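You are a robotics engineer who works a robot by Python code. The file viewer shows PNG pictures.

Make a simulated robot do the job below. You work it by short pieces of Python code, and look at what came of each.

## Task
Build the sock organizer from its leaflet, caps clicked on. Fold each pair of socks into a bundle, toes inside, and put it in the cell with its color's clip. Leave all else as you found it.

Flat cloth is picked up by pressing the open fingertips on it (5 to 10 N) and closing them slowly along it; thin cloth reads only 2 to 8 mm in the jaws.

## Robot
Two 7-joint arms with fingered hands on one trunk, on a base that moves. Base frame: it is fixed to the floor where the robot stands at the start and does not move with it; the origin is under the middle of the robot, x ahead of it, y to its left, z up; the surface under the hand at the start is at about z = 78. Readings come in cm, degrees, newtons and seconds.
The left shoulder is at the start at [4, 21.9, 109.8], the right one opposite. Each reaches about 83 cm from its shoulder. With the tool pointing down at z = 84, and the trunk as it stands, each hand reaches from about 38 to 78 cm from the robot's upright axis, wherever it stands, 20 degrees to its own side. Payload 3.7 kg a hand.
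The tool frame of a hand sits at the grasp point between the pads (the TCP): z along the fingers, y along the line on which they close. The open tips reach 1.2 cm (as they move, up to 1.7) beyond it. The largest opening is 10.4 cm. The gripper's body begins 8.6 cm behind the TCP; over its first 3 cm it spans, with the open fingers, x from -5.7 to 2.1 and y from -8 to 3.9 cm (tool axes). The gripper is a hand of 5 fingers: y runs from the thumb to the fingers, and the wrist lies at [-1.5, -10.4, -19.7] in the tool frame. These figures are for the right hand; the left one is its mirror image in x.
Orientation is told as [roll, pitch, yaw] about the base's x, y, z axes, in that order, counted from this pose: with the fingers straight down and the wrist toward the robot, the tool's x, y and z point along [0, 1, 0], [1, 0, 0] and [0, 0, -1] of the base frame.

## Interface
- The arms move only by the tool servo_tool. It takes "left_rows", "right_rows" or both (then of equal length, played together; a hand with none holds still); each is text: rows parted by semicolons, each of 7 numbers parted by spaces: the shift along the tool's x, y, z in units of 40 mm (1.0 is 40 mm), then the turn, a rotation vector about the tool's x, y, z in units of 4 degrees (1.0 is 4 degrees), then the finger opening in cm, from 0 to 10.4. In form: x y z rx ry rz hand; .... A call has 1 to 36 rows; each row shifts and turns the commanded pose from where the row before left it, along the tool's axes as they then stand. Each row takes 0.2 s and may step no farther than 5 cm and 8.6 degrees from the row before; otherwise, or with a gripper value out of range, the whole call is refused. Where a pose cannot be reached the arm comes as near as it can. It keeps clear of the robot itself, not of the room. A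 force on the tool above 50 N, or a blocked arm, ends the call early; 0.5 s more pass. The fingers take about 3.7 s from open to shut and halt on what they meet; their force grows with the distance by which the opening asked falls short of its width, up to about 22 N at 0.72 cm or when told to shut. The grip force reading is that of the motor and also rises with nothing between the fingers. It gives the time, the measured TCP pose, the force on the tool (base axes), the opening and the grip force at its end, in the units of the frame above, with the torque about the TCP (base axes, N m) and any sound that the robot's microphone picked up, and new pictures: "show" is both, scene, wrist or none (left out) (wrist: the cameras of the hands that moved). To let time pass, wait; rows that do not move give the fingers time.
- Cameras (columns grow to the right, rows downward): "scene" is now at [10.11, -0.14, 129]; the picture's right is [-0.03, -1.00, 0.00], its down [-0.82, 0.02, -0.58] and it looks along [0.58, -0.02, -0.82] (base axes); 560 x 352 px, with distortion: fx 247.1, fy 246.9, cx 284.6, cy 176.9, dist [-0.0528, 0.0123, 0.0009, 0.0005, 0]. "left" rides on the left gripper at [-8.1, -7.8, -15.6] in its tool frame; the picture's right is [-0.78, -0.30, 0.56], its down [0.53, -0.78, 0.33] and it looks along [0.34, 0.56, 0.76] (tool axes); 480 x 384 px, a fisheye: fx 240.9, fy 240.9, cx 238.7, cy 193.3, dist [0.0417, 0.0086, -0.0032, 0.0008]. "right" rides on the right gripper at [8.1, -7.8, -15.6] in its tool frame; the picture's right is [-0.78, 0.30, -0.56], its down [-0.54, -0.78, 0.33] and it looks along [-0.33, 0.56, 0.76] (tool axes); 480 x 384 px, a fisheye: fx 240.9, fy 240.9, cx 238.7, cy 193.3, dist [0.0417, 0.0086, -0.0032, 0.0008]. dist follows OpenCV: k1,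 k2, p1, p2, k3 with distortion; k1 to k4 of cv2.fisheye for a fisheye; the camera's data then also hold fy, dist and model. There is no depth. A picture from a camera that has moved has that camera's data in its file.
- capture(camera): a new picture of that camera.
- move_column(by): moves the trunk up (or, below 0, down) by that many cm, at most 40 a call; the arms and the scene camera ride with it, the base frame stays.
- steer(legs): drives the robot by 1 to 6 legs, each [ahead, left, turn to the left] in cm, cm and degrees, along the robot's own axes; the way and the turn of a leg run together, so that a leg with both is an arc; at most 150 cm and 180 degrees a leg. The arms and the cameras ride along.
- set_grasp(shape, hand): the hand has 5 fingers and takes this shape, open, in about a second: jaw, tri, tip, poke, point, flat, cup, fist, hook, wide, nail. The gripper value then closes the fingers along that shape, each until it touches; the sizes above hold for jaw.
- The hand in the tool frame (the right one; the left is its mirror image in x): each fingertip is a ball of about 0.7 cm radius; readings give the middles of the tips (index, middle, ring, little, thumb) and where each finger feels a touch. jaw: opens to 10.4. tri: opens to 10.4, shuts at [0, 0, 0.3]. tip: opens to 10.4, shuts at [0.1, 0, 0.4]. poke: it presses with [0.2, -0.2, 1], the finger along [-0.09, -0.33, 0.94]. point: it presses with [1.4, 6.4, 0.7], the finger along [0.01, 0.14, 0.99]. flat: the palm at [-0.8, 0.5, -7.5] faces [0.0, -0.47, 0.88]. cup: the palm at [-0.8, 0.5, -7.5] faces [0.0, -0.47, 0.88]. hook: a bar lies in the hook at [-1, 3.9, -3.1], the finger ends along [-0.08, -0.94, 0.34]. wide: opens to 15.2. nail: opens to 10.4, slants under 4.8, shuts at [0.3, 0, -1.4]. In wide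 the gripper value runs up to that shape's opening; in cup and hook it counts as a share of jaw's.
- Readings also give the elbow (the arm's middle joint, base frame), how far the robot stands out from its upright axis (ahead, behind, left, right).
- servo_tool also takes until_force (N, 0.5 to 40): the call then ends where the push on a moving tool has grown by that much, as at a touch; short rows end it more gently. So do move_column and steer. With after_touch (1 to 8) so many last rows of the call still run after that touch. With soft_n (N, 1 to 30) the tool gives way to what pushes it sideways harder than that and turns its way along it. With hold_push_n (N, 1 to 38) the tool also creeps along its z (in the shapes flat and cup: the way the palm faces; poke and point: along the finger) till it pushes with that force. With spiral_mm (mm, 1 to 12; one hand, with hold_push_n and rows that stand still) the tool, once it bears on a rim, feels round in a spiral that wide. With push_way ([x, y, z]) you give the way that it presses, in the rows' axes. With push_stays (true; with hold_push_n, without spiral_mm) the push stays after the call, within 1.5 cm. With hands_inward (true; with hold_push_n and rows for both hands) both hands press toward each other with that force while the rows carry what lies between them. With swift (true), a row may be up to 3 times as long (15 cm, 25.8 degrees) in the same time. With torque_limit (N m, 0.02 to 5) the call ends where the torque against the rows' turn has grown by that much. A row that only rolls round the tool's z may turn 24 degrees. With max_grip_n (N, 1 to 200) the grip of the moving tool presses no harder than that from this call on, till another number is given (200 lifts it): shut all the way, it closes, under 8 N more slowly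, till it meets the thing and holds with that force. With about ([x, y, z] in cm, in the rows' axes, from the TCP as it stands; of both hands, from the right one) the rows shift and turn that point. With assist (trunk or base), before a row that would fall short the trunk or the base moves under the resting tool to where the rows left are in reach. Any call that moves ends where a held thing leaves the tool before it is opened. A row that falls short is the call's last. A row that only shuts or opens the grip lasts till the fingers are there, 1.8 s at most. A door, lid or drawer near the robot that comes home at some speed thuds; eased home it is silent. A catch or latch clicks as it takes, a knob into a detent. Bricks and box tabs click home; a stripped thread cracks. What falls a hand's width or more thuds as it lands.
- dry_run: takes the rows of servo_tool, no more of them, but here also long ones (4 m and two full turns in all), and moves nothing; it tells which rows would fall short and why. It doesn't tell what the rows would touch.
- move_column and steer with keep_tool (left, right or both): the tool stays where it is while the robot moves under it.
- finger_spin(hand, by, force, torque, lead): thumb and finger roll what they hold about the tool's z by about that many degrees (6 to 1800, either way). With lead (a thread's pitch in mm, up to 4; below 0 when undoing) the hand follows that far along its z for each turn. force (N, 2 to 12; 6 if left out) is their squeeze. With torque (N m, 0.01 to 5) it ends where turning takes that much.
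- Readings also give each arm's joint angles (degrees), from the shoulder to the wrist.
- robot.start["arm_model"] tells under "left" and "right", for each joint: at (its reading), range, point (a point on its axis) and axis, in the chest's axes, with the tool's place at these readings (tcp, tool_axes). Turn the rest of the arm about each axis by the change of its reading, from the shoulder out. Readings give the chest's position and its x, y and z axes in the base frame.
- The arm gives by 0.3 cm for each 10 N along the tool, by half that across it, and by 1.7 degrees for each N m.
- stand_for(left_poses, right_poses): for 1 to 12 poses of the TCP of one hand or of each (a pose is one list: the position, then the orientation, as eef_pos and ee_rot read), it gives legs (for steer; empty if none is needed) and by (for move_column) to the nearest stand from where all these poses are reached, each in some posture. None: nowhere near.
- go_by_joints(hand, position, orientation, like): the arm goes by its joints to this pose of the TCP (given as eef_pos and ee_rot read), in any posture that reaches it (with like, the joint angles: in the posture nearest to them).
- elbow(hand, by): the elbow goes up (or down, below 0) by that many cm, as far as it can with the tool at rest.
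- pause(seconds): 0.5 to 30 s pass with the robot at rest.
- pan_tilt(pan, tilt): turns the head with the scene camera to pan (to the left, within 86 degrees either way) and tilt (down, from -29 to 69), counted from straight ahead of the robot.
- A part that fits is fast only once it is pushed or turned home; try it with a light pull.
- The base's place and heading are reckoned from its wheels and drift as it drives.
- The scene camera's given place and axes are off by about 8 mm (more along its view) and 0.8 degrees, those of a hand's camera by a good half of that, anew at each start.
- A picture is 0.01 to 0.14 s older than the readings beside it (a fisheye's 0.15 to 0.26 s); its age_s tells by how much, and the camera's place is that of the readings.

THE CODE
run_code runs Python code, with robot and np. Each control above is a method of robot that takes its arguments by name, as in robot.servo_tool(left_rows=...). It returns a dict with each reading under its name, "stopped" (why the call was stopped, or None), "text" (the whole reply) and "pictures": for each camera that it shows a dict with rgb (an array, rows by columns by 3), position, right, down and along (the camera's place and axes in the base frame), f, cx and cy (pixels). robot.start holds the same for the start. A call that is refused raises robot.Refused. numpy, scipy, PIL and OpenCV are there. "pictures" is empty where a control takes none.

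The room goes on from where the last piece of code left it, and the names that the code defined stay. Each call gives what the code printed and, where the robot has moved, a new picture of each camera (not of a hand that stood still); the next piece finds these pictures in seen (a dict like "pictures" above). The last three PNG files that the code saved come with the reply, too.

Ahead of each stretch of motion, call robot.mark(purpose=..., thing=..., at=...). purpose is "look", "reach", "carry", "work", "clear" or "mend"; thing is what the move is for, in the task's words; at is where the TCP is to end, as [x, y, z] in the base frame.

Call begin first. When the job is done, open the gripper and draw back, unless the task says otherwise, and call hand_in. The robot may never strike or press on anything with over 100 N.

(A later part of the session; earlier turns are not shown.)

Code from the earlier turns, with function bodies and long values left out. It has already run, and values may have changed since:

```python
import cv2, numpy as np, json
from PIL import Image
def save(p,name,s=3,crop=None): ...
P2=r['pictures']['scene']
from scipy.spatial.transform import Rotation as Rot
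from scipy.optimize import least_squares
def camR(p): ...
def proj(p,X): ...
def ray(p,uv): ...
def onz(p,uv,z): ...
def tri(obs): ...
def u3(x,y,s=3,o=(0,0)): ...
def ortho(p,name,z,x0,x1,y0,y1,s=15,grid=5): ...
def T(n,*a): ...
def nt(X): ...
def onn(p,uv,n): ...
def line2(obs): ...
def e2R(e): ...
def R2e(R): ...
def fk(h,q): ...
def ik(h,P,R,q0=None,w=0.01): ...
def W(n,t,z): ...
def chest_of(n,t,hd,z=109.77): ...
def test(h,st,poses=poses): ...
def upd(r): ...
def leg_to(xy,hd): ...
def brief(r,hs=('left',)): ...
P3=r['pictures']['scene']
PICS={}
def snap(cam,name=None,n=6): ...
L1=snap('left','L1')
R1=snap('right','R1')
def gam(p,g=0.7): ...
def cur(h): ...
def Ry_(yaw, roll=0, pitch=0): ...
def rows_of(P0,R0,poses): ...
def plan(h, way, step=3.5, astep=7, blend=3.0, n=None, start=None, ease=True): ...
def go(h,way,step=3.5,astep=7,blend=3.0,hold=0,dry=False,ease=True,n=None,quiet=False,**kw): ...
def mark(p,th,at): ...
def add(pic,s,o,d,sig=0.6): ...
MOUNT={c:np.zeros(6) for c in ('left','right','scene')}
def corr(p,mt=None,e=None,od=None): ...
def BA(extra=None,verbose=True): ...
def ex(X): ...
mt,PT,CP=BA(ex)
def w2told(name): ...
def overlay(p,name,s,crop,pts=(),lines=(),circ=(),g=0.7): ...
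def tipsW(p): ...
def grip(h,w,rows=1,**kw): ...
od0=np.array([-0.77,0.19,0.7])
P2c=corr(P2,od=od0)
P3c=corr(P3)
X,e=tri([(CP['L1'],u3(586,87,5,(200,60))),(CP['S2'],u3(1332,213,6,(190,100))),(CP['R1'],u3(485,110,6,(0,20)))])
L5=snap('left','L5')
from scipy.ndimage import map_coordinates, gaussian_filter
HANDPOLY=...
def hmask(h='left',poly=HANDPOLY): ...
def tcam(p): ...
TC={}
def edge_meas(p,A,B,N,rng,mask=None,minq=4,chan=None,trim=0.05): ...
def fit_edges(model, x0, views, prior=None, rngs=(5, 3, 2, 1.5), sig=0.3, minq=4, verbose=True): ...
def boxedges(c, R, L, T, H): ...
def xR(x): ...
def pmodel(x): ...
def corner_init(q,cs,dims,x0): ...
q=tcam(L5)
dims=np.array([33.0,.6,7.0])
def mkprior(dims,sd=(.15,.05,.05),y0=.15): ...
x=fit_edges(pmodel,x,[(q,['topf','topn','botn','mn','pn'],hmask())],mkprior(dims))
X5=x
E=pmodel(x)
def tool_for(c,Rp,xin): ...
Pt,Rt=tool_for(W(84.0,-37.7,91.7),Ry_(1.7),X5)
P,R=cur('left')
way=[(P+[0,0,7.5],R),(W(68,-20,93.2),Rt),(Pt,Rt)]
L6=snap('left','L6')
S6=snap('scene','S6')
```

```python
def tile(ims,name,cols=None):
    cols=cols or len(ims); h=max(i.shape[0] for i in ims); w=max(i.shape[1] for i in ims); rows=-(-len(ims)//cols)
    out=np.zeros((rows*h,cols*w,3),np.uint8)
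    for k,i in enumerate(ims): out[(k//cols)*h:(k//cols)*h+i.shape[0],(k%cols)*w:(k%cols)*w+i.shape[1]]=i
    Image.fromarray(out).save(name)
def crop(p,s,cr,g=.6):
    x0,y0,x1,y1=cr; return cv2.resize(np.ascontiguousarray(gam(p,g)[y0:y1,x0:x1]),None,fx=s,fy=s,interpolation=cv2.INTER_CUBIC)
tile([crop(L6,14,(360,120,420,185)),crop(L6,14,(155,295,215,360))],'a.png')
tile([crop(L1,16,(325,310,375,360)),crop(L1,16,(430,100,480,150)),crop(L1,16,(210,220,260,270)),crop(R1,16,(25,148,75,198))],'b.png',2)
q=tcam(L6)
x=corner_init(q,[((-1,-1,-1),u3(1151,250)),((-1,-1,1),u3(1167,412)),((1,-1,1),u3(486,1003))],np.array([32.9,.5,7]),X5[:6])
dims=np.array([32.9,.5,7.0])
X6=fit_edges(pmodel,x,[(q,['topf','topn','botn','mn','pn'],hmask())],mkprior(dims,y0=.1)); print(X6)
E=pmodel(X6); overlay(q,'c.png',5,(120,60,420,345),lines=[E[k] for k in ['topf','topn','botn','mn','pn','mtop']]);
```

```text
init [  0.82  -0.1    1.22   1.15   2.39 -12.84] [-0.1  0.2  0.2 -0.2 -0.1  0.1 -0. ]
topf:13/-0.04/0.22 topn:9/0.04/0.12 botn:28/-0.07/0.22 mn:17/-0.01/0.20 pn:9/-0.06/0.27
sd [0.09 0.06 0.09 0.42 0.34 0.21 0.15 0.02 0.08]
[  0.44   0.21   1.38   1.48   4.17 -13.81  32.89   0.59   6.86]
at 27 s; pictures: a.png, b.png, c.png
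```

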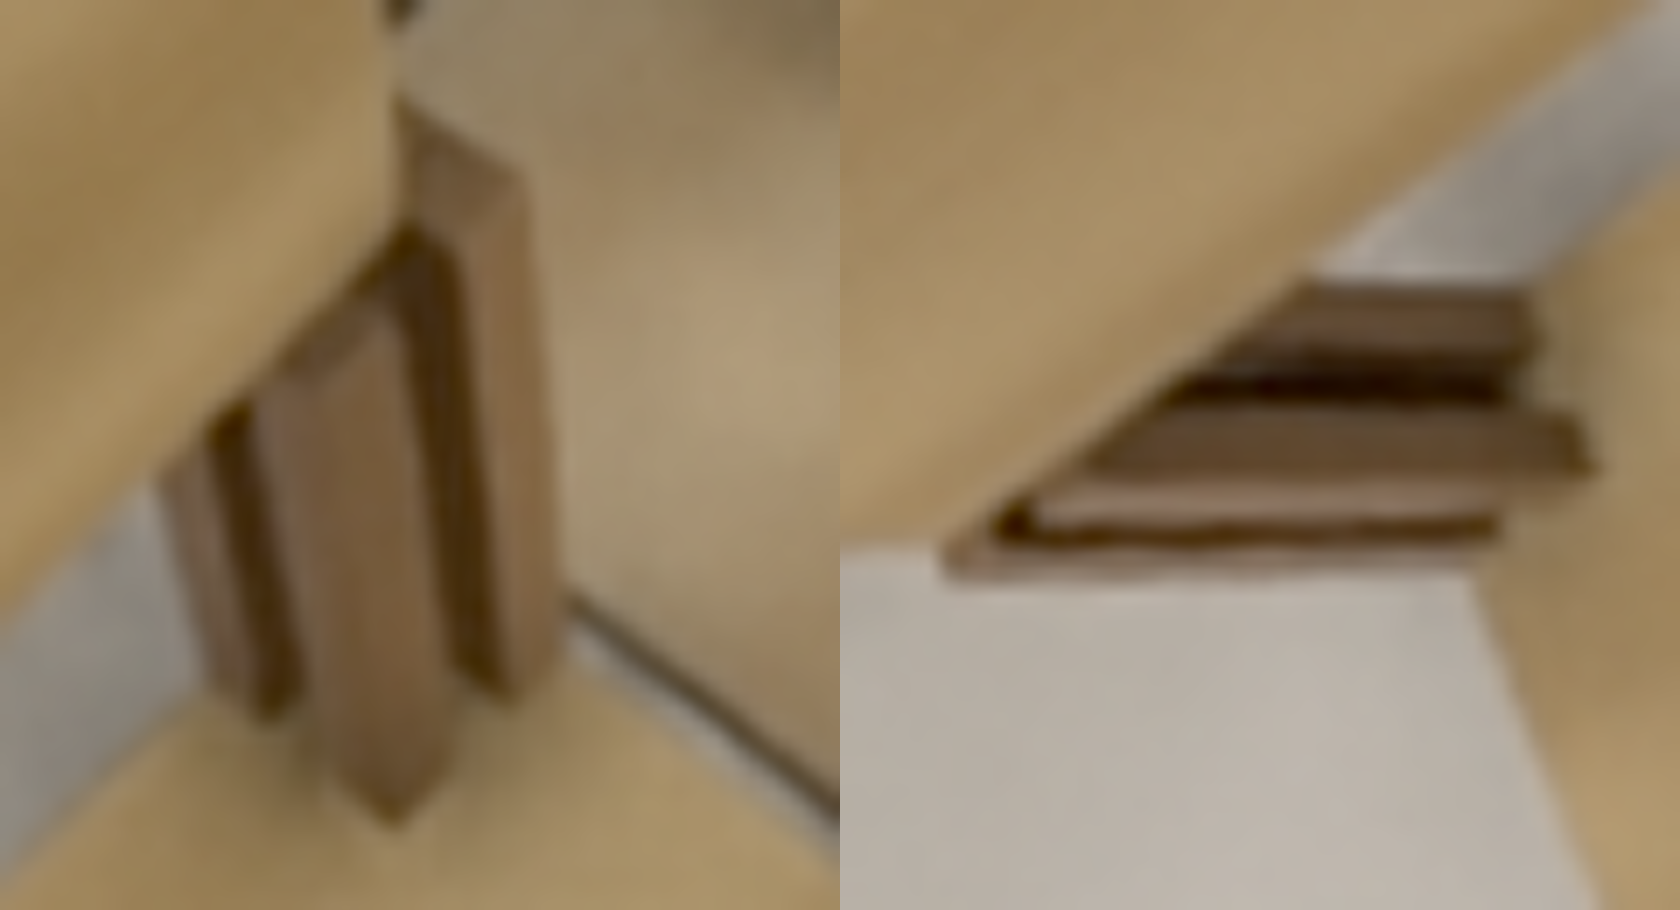

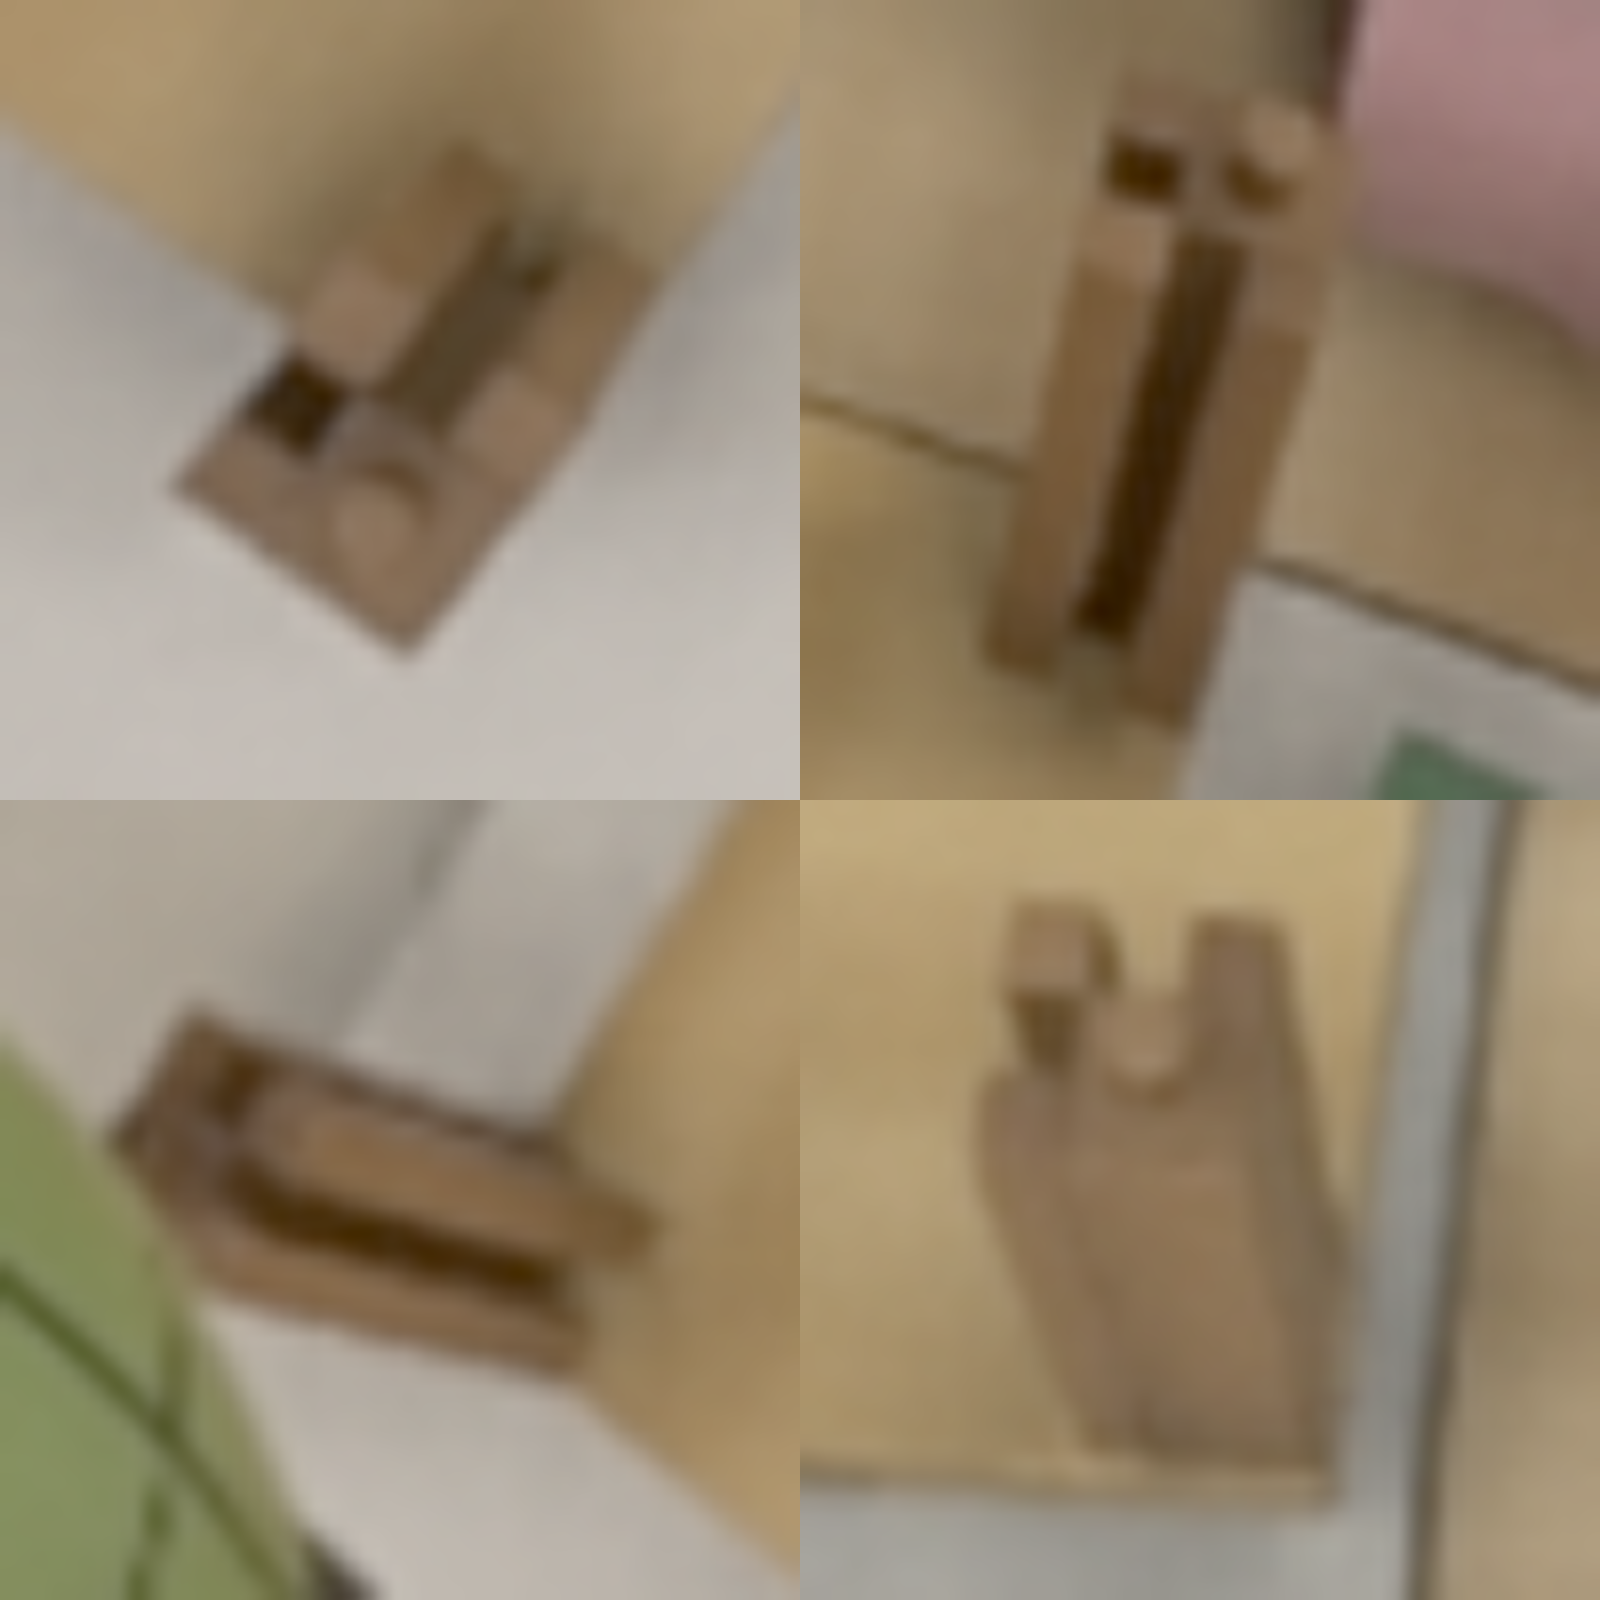

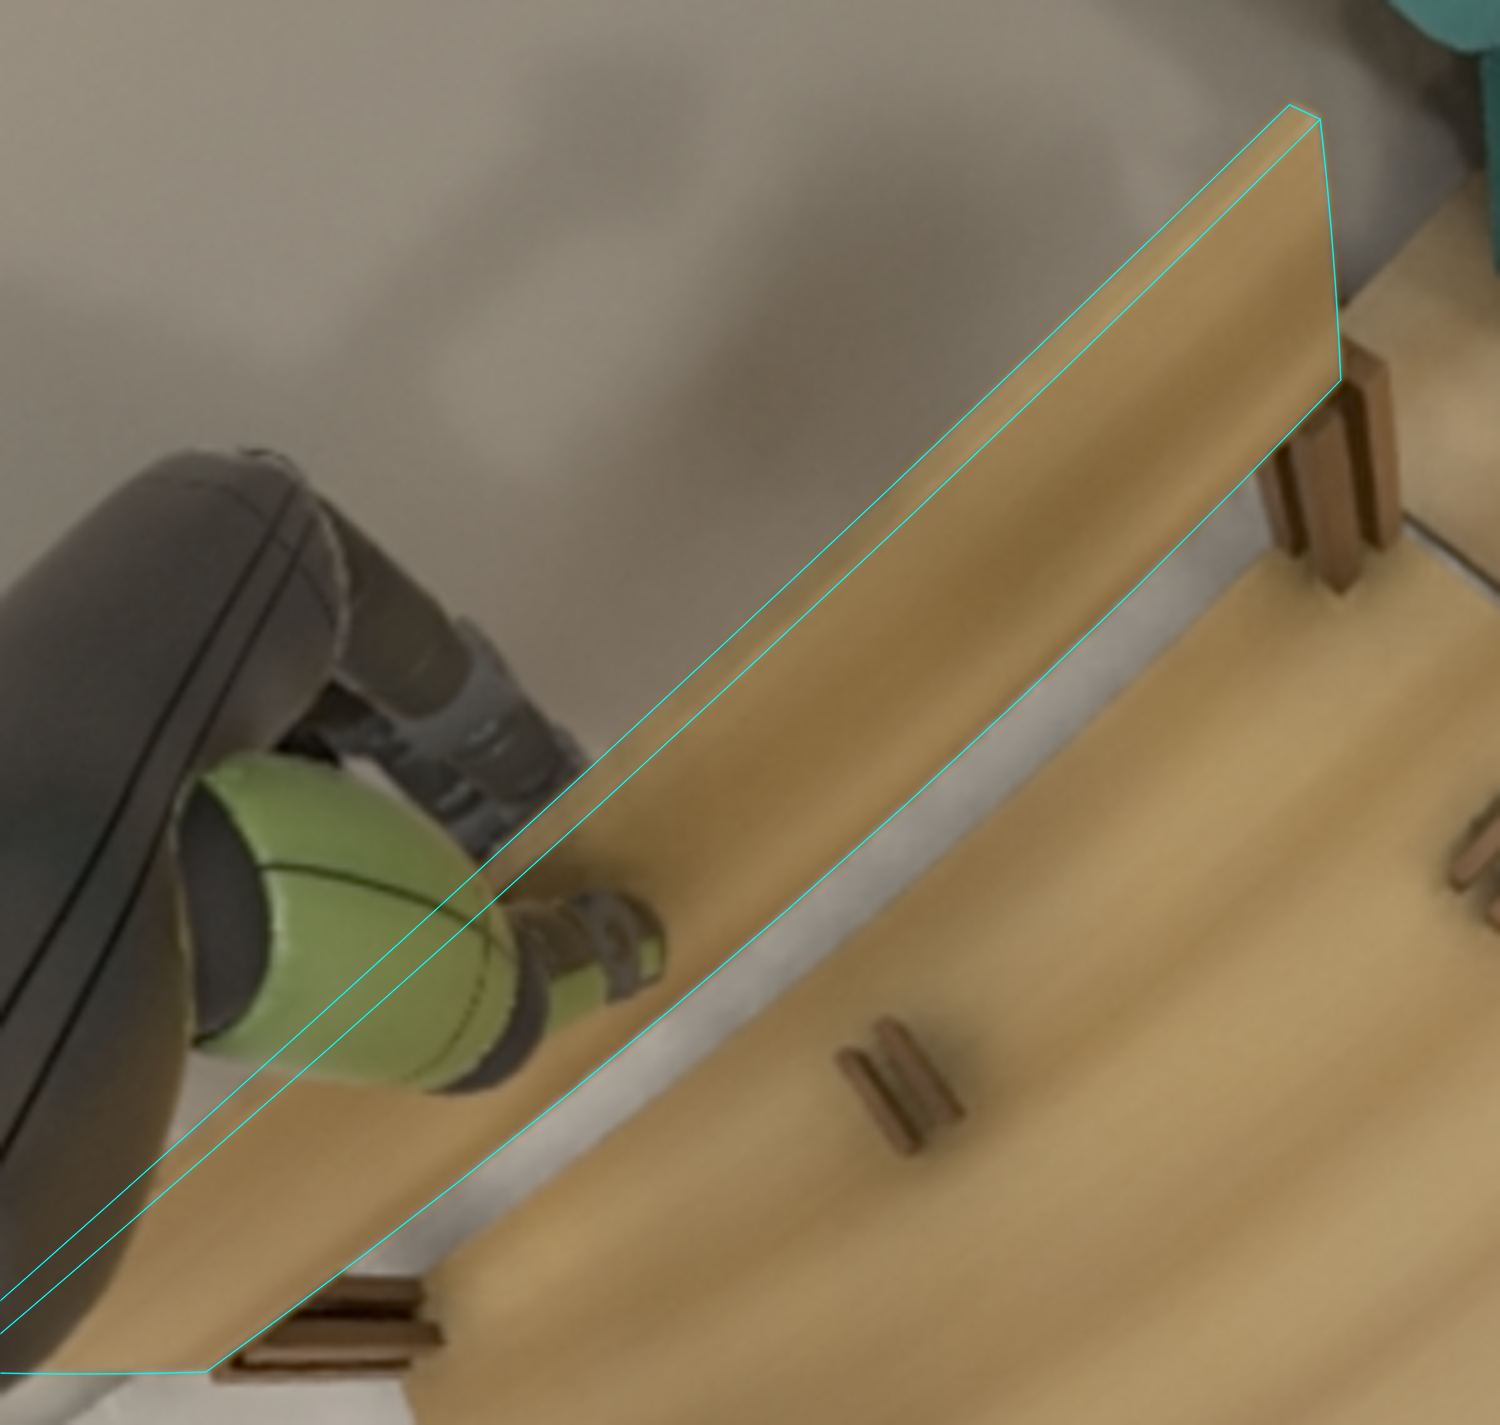

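```python
# organizer frame: X=a (left), Y=b (far), Z down (as the tool frame), origin plate top centre
DN=['A','B','w','sh','sb','Hp','ha','hb','hn','hl','hh','hg','hw','PA','PB']
D0=np.array([17.0,12.2,1.15,.35,.4,7.3,14.1,9.3,3.6,1.5,.9,.3,.5,18.35,13.55])
def pc(D,sa,sb,u,v,z): return np.array([sa*(D[0]-u),sb*(D[1]-v),-z])
def sym(D,s):
    if not isinstance(s,str): return s
    return eval(s,{},dict(zip(DN,D)))
PO=[]
def addp(pic,s,o,off,sa,sb,lst):
    for (u,v,z),uv in lst: PO.append((pic,sa,sb,u,v,z,u3(uv[0]-off[0],uv[1]-off[1],s,o)))
addp('L1',16,(325,310),(0,0),1,-1,[(('-w','w','Hp'),(168,487)),(('-w','-w','Hp'),(410,662)),(('w','-w','Hp'),(578,420)),(('w','w','Hp'),(343,255)),(('w','w',0),(462,140)),(('w','-w',0),(660,280)),(('-sh','w','Hp'),(238,413)),(('sh','w','Hp'),(285,347)),(('-sh','sb','Hp'),(305,460)),(('w','sh','Hp'),(425,312)),(('w','-sh','Hp'),(498,365)),(('sb','-sh','Hp'),(440,445))])
addp('L1',16,(430,100),(800,0),-1,-1,[(('-w','w','Hp'),(1120,62)),(('w','w','Hp'),(1080,262)),(('w','-w','Hp'),(1317,345)),(('w','w',0),(978,660)),(('w','sh',0),(1050,682)),(('w','-w',0),(1190,735)),(('sb','-sh','Hp'),(1250,243)),(('sb','sh','Hp'),(1178,225))])
addp('L1',16,(210,220),(0,800),1,1,[(('w','-w','Hp'),(195,1000)),(('-w','-w','Hp'),(105,1140)),(('w','w',0),(665,1222)),(('-w','w',0),(570,1385))])
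addp('L1',5,(200,60),(0,0),-1,1,[(('w','w',0),(657,243)),(('w','-w','Hp'),(555,122)),(('-w','w','Hp'),(630,88))])
addp('R1',16,(25,148),(800,800),-1,-1,[(('w','w','Hp'),(1015,900)),(('-w','w','Hp'),(1283,915)),(('-w','-w','Hp'),(1250,1165)),(('w','-w','Hp'),(975,1150)),(('w','-w',0),(1085,1450))])
addp('R1',6,(0,20),(0,0),-1,1,[(('w','w',0),(414,315)),(('-w','w',0),(482,324)),(('-w','-w','Hp'),(517,116)),(('w','-w','Hp'),(444,106))])
addp('L6',14,(360,120),(0,0),-1,1,[(('-w','w','Hp'),(524,178)),(('w','w',0),(395,832)),(('-sh','w',0),(512,712)),(('-w','w',0),(567,660)),(('w','-sh',0),(265,726)),(('w','-w',0),(205,685)),(('w','sh',0),(335,780)),(('sh','w',0),(452,765))])
addp('L6',14,(155,295),(840,0),1,1,[(('-w','w','Hp'),(942,575)),(('w','w',0),(1600,470)),(('w','sh',0),(1575,412)),(('w','-w',0),(1528,285)),(('w','-sh',0),(1545,345)),(('-w','w',0),(1470,570))])
addp('S2',6,(190,100),(0,0),1,-1,[(('-w','-w',0),(526,611)),(('w','-w',0),(577,617)),(('-w','-w','Hp'),(518,499)),(('w','w','Hp'),(586,472))])
addp('S2',6,(190,100),(0,0),-1,-1,[(('w','-w',0),(1335,736)),(('-w','-w',0),(1394,743)),(('-w','-w','Hp'),(1464,630)),(('w','w','Hp'),(1392,583))])
addp('S2',6,(190,100),(0,0),1,1,[(('-w','w',0),(620,265)),(('w','w',0),(659,270)),(('w','-w','Hp'),(672,139))])
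addp('S2',6,(190,100),(0,0),-1,1,[(('w','w',0),(1259,342)),(('-w','w',0),(1306,348)),(('w','-w','Hp'),(1303,212))])
HO=[('L1','hL',u3(434,995,5,(200,60))),('L1','hB',u3(507,584,5,(200,60))),('L1','hF',u3(983,803,5,(200,60))),('L1','hR',u3(803,317,5,(200,60))),('L6','hB',u3(901,1086,5,(120,60))),('L6','hR',u3(1272,690)),('L6','hL',u3(711,1112)),('R1','hR',u3(303,468,6,(0,20)))]+[('S2',k,u3(*v,6,(190,100))) for k,v in dict(hL=(675,358),hB=(955,322),hF=(950,592),hR=(1244,432)).items()]
def hpt(D,k):
    d=dict(zip(DN,D)); return np.array({'hL':[d['ha'],d['hn'],-d['hh']*.6],'hR':[-d['ha'],d['hn'],-d['hh']*.6],'hB':[0,d['hb'],-d['hh']*.6],'hF':[0,-d['hb'],-d['hh']*.6]}[k])
def opose(x): return W(*x[:3]),Ry_(x[5],x[3],x[4])
O0=np.array([72.8,-38.05,78.4,0,0,1.7])
VW=['L1','L6','R1','S2']; CV={k:corr(PICS[k]) for k in VW}
def f(x):
    D=x[:15]; out=[]
    for pic,sa,sb,u,v,z,uv in PO:
        c,R=opose(x[15+6*VW.index(pic):][:6]); out.append((proj(CV[pic],c+R@pc(D,sa,sb,sym(D,u),sym(D,v),sym(D,z)))-uv)/.4)
    for pic,k,uv in HO:
        c,R=opose(x[15+6*VW.index(pic):][:6]); out.append((proj(CV[pic],c+R@hpt(D,k))-uv)/.5)
    out.append((D-D0)/.3)
    for i in range(4): out.append((x[15+6*i:21+6*i]-O0)/[.7,.7,.5,.7,.7,.7])
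    return np.concatenate(out)
s=least_squares(f,np.r_[D0,np.tile(O0,4)],loss='soft_l1'); D1=s.x[:15]; print(dict(zip(DN,np.round(D1,2)))); OV={k:s.x[15+6*i:21+6*i] for i,k in enumerate(VW)}; print(OV); print(np.round(s.fun[:2*len(PO)+2*len(HO)]*.4,1))
```

```text
{'A': np.float64(17.26), 'B': np.float64(12.41), 'w': np.float64(1.17), 'sh': np.float64(0.38), 'sb': np.float64(0.4), 'Hp': np.float64(7.07), 'ha': np.float64(14.22), 'hb': np.float64(9.35), 'hn': np.float64(3.68), 'hl': np.float64(1.5), 'hh': np.float64(0.83), 'hg': np.float64(0.3), 'hw': np.float64(0.5), 'PA': np.float64(18.35), 'PB': np.float64(13.55)}
{'L1': array([ 72.79, -38.29,  78.64,   0.29,   0.09,   1.35]), 'L6': array([ 73.22, -37.04,  79.42,   0.49,  -0.17,   2.79]), 'R1': array([ 73.  , -37.83,  78.38,  -0.13,   0.32,   1.33]), 'S2': array([ 72.93, -38.13,  78.6 ,  -0.01,  -0.11,   1.7 ])}
[ 0.2 -0.  -0.3 -0.3  0.3  0.  -0.  -0.1 -0.2  0.1 -0.1 -0.2 -0.5 -0.2 -0.  -0.8  0.1  0.3 -0.1 -0.1  0.2 -0.1  0.2 -0.2  0.6  0.5 -0.1 -0.2  0.1
 -0.5  0.4  0.1  0.2  0.2 -0.1  0.   0.2  0.2 -0.1 -0.2 -0.1  0.4 -1.2  2.8  0.4  0.1  0.   0.1 -0.2  0.3 -0.5  0.1  0.  -0.4  0.3 -0.4 -0.1  0.1
 -0.4  0.2 -0.  -0.   0.4  0.2 -0.1 -0.2 -0.4  0.  -0.1  0.3  0.2 -0.2 -0.1 -0.   0.  -0.1 -0.2  0.  -0.1 -0.5  0.5  0.3  0.4 -0.3 -0.2 -0.1  0.1
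  0.4  0.5 -0.   0.   0.2 -0.  -0.2 -0.2  0.   0.3  0.2 -0.7 -0.3 -0.4 -0.1 -0.2  0.2  0.2  0.6  0.  -0.4 -0.  -0.5 -0.2 -0.3  0.3  1.3 -0.1 -0.1
 -0.1  0.1  0.3  0.   0.1 -0.   0.3  0.4  0.   0.3 -0.5 -0.3 -0.6 -0.   0.2  0.1 -0.   0.2  0.2  0.1  0.1 -0.2 -0.2  0.4 -0.1  0.2  0.1 -0.1 -0.
 -0.1  0.1 -0.1 -0.  -0.1  0.1 -0.1]
at 27 s; pictures: none, as the robot has not moved
```

```python
DN=['A','B','w','sh','sb','Hp','ha','hb','hn','hl','hh','hg','hw','PA','PB','PT']
D1=np.array([17.18,12.36,1.16,.37,.4,7.07,14.15,9.32,3.68,1.4,.85,.28,.45,18.36,13.55,.6])
def org_model(D):
    d=dict(zip(DN,D)); w,sh,sb,Hp=d['w'],d['sh'],d['sb'],d['Hp']; E=[];B=[];tag=[]
    poly=[(-w,-w),(w,-w),(w,-sh),(sb,-sh),(sb,sh),(w,sh),(w,w),(sh,w),(sh,sb),(-sh,sb),(-sh,w),(-w,w)]
    for sa in(1,-1):
        for s_ in(1,-1):
            P=lambda u,v,z:(sa*(d['A']-u),s_*(d['B']-v),-z)
            for i,(u,v) in enumerate(poly):
                u2,v2=poly[(i+1)%12]
                if i not in(3,4,8,9): E.append((P(u,v,0),P(u,v,Hp))); tag.append('pv')
                if i in(0,11): E.append((P(u,v,Hp),P(u2,v2,Hp))); tag.append('pt')
                elif i in (1,5,6,10,2,4,7,9,3,8): E.append((P(u,v,Hp),P(u2,v2,Hp))); tag.append('pts')
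                if i in(0,11,1,5,6,10): E.append((P(u,v,0),P(u2,v2,0))); tag.append('pb')
            for (u0,u1,v0,v1) in[(-w,w,-w,-sh),(-w,-sh,-w,w),(-w,sb,-w,sb),(sh,w,sh,w)]: B.append((P(u0,v0,0),P(u1,v1,Hp)))
    PA,PB=d['PA'],d['PB']; cs=[(PA,PB),(-PA,PB),(-PA,-PB),(PA,-PB)]
    for i in range(4):
        for z in(0,d['PT']): E.append((cs[i]+(z,),cs[(i+1)%4]+(z,))); tag.append('pl')
    B.append(((-PA,-PB,0),(PA,PB,d['PT'])))
    for (cx,cy,ax) in[(d['ha'],d['hn'],0),(-d['ha'],d['hn'],0),(0,d['hb'],1),(0,-d['hb'],1)]:
        P=lambda l,s,z:((cx+l,cy+s,-z) if ax==0 else (cx+s,cy+l,-z))
        for sg in(1,-1):
            B.append((P(-d['hl'],sg*d['hg'],0),P(d['hl'],sg*(d['hg']+d['hw']),d['hh'])))
            for z in(0,d['hh']): E.append((P(-d['hl'],sg*(d['hg']+d['hw']),z),P(d['hl'],sg*(d['hg']+d['hw']),z))); tag.append('h')
    B=np.array(B,float); return np.array(E,float),np.stack([B.min(1),B.max(1)],1),tag
def hit(c,X,boxes,eps=.015):
    # is the segment c->X blocked by any axis-aligned box (shrunk by eps)
    if len(boxes)==0: return np.zeros(len(X),bool)
    d=X-c; d=np.where(np.abs(d)<1e-9,1e-9,d); lo=boxes[:,0]+eps; hi=boxes[:,1]-eps
    t1=(lo[None]-c)/d[:,None]; t2=(hi[None]-c)/d[:,None]; tn=np.minimum(t1,t2).max(2); tf=np.maximum(t1,t2).min(2)
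    return ((tn<tf)&(tn<1)&(tf>0)).any(1)
def incam(p,c,R):
    q=dict(p); q['position']=R.T@(p['position']-c)
    q['right'],q['down'],q['along']=(camR(p)@R); return q
def meas_pts(p,X,Dr,rng,minq):
    u=proj(p,X); d=proj(p,X+Dr*.01)-u; d/=np.linalg.norm(d,axis=1)[:,None]+1e-12; nr=np.c_[-d[:,1],d[:,0]]
    o=np.arange(-rng-.5,rng+.51,.25); im=p['avg'] if 'avg' in p else p['rgb'].astype(float)
    pts=u[:,None,None]+o[None,:,None,None]*nr[:,None,None]+np.array([-.7,0,.7])[None,None,:,None]*d[:,None,None]
    pr=np.stack([map_coordinates(im[...,c],[pts[...,1],pts[...,0]],order=1,mode='nearest').mean(2) for c in range(3)],-1)
    g=np.linalg.norm(pr[:,4:]-pr[:,:-4],axis=2); gp=np.pad(g,((0,0),(1,1)),'edge'); g=.25*gp[:,:-2]+.5*gp[:,1:-1]+.25*gp[:,2:]; oo=o[2:-2]
    j=g.argmax(1); ok=(j>0)&(j<g.shape[1]-1); jj=np.clip(j,1,g.shape[1]-2); I=np.arange(len(X)); a,b,c=g[I,jj-1],g[I,jj],g[I,jj+1]
    den=a-2*b+c; off=oo[jj]+np.where(den<-1e-9,.125*(a-c)/np.minimum(den,-1e-9),0); ok&=b>minq
    return ok,u+off[:,None]*nr,nr,b
def pan_edges(dm):
    E=boxedges(np.zeros(3),np.eye(3),*dm); return np.array([E[k] for k in E]),list(E)
def dpose(c,R,e): return c+R@e[:3],R@Rot.from_rotvec(np.radians(e[3:6])).as_matrix()
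def samples(q,E,use,blockers,mask,sp=3):
    idx=[];ss=[]
    for i in use:
        l=np.linalg.norm(proj(q,E[i,0])-proj(q,E[i,1]))
        if l<3.5: continue
        n=int(np.clip((l-2)/sp,1,30)); m_=min(.5,1.8/l); s=np.linspace(m_,1-m_,n) if n>1 else np.array([.5]); idx+=[i]*n; ss+=list(s)
    idx=np.array(idx,int); ss=np.array(ss); X=E[idx,0]+(E[idx,1]-E[idx,0])*ss[:,None]; u=proj(q,X); Hh,Ww=q['rgb'].shape[:2]
    ok=(u[:,0]>3)&(u[:,0]<Ww-4)&(u[:,1]>3)&(u[:,1]<Hh-4)&((X-q['position'])@q['along']>0)
    if mask is not None: ok&=mask[np.clip(u[:,1].astype(int),0,Hh-1),np.clip(u[:,0].astype(int),0,Ww-1)]==0
    for fn in blockers: ok&=~fn(X)
    return idx[ok],ss[ok],X[ok]
EXTRA=[]   # boxes already built in (organizer frame)
def joint(views,D,panel=None,freeD=False,rngs=(2.5,1.5,1.25),minq=5,verbose=True):
    # views: list of dict(p=camera in organizer frame (first guess), mask, sd(6), tags, pan(bool), pmask); panel: dict(c,R,dims,sd)
    nv=len(views); x=np.zeros(6*nv+9+len(D))
    def un(x):
        cams=[]
        for i,v in enumerate(views):
            e=x[6*i:6*i+6]; Re=Rot.from_rotvec(np.radians(e[3:])).as_matrix(); pv=v.get('piv',np.zeros(3))
            cams.append(incam(v['p'],pv+e[:3]-Re@pv,Re))
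        pe=x[6*nv:6*nv+9]; pp=None
        if panel: pp=dpose(panel['c'],panel['R'],pe)+(panel['dims']+pe[6:9],)
        return cams,pp,D+x[6*nv+9:]*(1 if freeD else 0)
    E0,B0,tag=org_model(D)
    if freeD: dE=np.array([(org_model(D+np.eye(len(D))[k]*.01)[0]-E0)/.01 for k in range(len(D))])
    for rng in rngs:
        cams,pp,Dc=un(x); E,B,_=org_model(Dc); M=[]
        if EXTRA: B=np.concatenate([B,np.array(EXTRA)])
        for i,(v,q) in enumerate(zip(views,cams)):
            bl=[lambda X:hit(q['position'],X,B)]
            if pp and v.get('pan'):
                c,R,dm=pp; qp=incam(q,c,R); bl.append(lambda X:hit(qp['position'],(X-c)@R,np.array([[-dm/2-.2,dm/2+.2]])))
            idx,ss,X=samples(q,E,[k for k,t_ in enumerate(tag) if t_ in v['tags']],bl,v.get('mask'))
            ok,u,nr,g=meas_pts(q,X,E[idx,1]-E[idx,0],rng,minq); M.append((i,0,idx[ok],ss[ok],u[ok],nr[ok]))
            if pp and v.get('pan'):
                Ep,nm=pan_edges(dm); bl=[lambda X:hit(qp['position'],X,np.array([[-dm/2,dm/2]])),lambda X:hit(q['position'],X@R.T+c,B+np.array([-.1,.1])[None,:,None])]
                idx,ss,X=samples(qp,Ep,[nm.index(k) for k in v['pan']],bl,v.get('mask'))
                ok,u,nr,g=meas_pts(qp,X,Ep[idx,1]-Ep[idx,0],rng,v.get('minq',3)); M.append((i,1,idx[ok],ss[ok],u[ok],nr[ok]))
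        def res(x,split=False):
            cams,pp,Dc=un(x); E=E0+np.tensordot(Dc-D,dE,1) if freeD else E0; out=[]
            for i,k,idx,ss,u,nr in M:
                if k==0: X=E[idx,0]+(E[idx,1]-E[idx,0])*ss[:,None]
                else:
                    Ep=pan_edges(pp[2])[0]; X=(Ep[idx,0]+(Ep[idx,1]-Ep[idx,0])*ss[:,None])@pp[1].T+pp[0]
                out.append(((proj(cams[i],X)-u)*nr).sum(1))
            if split: return out
            o=np.concatenate(out)/.3; o=np.sign(o)*np.sqrt(2*np.log1p(o*o/2))
            pr=[x[6*i:6*i+6]/v['sd'] for i,v in enumerate(views)]+[x[6*nv:6*nv+9]/(panel['sd'] if panel else 1),x[6*nv+9:]/.15]
            if panel and 'prior' in panel: pr.append(panel['prior'](cams,pp))
            return np.concatenate([o]+pr)
        s=least_squares(res,x,max_nfev=25); x=s.x
    cams,pp,Dc=un(x)
    if verbose:
        print(' | '.join('v%d%s n%d rms%.2f'%(m_[0],'op'[m_[1]],len(r_),1.48*np.median(np.abs(r_)) if len(r_) else 0) for m_,r_ in zip(M,res(x,True))))
        print('view shifts',x[:6*nv].reshape(-1,6).round(2).tolist())
        if panel: print('panel sd',np.sqrt(np.diag(np.linalg.inv(s.jac.T@s.jac)))[6*nv:6*nv+9],'dims',pp[2])
    return cams,pp,Dc
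def show(q,D,pp,name,s,cr,g=.6,tags=None):
    E,B,tag=org_model(D); x0,y0,x1,y1=cr; im=crop(q,s,cr,g)
    if EXTRA: B=np.concatenate([B,np.array(EXTRA)])
    def dr(X,col):
        for u in (proj(q,X)-[x0,y0]+.5)*s-.5: cv2.circle(im,(int(u[0]*4),int(u[1]*4)),3,col,-1,cv2.LINE_AA,2)
    def dense(E): return np.concatenate([np.linspace(a,b,max(2,int(np.linalg.norm(a-b)*8))) for a,b in E])
    X=dense(E); ok=~hit(q['position'],X,B)
    if pp:
        c,R,dm=pp; cp=R.T@(q['position']-c); bx=np.array([[-dm/2,dm/2]]); ok&=~hit(cp,(X-c)@R,bx)
        Xp=dense(pan_edges(dm)[0]); Xp=Xp[~hit(cp,Xp,bx)]@R.T+c; dr(Xp[~hit(q['position'],Xp,B)],(0,255,255))
    dr(X[ok],(0,255,0))
    if name: Image.fromarray(im).save(name)
    return im
ALL=('pv','pt','pts','pb','pl','h'); SC=('pt','pl','pv')
OPEN=np.array([(0,690),(160,690),(330,530),(440,440),(540,435),(715,520),(715,570),(680,620),(690,780),(800,850),(845,930),(815,975),(700,950),(490,830),(430,960),(370,1030),(320,1152),(0,1152)])/3
def smask(*rects):
    mk=np.zeros((352,560),np.uint8)
    for x0,y0,x1,y1 in rects: mk[y0:y1,x0:x1]=1
    return mk
def V(name,mask,tags,sd,**k): return dict(p=incam(corr(PICS[name]),*opose(OV[name])),mask=mask,tags=tags,sd=np.array(sd),**k)
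OV['S6']=OV['S2']
co,Ro=opose(OV['L6']); pc_=Ro.T@(L6['tcp']+L6['R']@X6[:3]-co); pR=Ro.T@L6['R']@xR(X6)
views=[V('L6',hmask(),ALL,[.5]*3+[1]*3,pan=['topf','topn','botn','mn','pn']),V('S6',smask((340,60,376,125)),SC,[.15]*3+[.3]*3,pan=['topf','botn','mn','pn']),V('L1',hmask('left',OPEN),ALL,[.2]*3+[.5]*3),V('R1',hmask('right',OPEN),ALL,[.3]*3+[.5]*3)]
import time; t0=time.time()
cams,pp,D2=joint(views,D1,dict(c=pc_,R=pR,dims=np.array([32.95,.52,7.0]),sd=np.array([1,1,1,4,4,4,.2,.03,.1])),freeD=True,rngs=(2.5,2,1.5,1.25))
print(time.time()-t0,dict(zip(DN,np.round(D2,2).tolist()))); print(pp[0],Rot.from_matrix(pp[1]).as_rotvec(degrees=True))
tile([show(cams[0],D2,pp,None,12,(350,110,420,185)),show(cams[0],D2,pp,None,12,(145,285,215,360))],'a.png')
show(cams[1],D2,pp,'b.png',9,(270,90,440,230)); show(cams[2],D2,None,'c.png',6,(205,65,480,360));
```

```text
v0o n205 rms0.25 | v0p n78 rms0.21 | v1o n220 rms0.23 | v1p n54 rms0.41 | v2o n296 rms0.22 | v3o n171 rms0.36
view shifts [[0.02, -0.07, -0.22, -0.07, -0.94, 0.13], [-0.06, -0.04, 0.1, 0.28, 0.18, 0.08], [0.03, -0.02, -0.06, -0.06, 0.28, -0.06], [-0.03, -0.2, -0.17, 0.47, 0.36, -0.05]]
panel sd [0.04 0.04 0.04 0.27 0.16 0.1  0.09 0.01 0.04] dims [32.8   0.58  6.88]
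3.1726596355438232 {'A': 17.21, 'B': 12.39, 'w': 1.2, 'sh': 0.35, 'sb': 0.43, 'Hp': 7.16, 'ha': 14.15, 'hb': 9.32, 'hn': 3.72, 'hl': 1.4, 'hh': 0.16, 'hg': 0.37, 'hw': 0.54, 'PA': 18.48, 'PB': 13.65, 'PT': 0.9}
[ -1.19  10.96 -11.97] [-2.94  4.52 -2.11]
at 27 s; pictures: a.png, b.png, c.png
```

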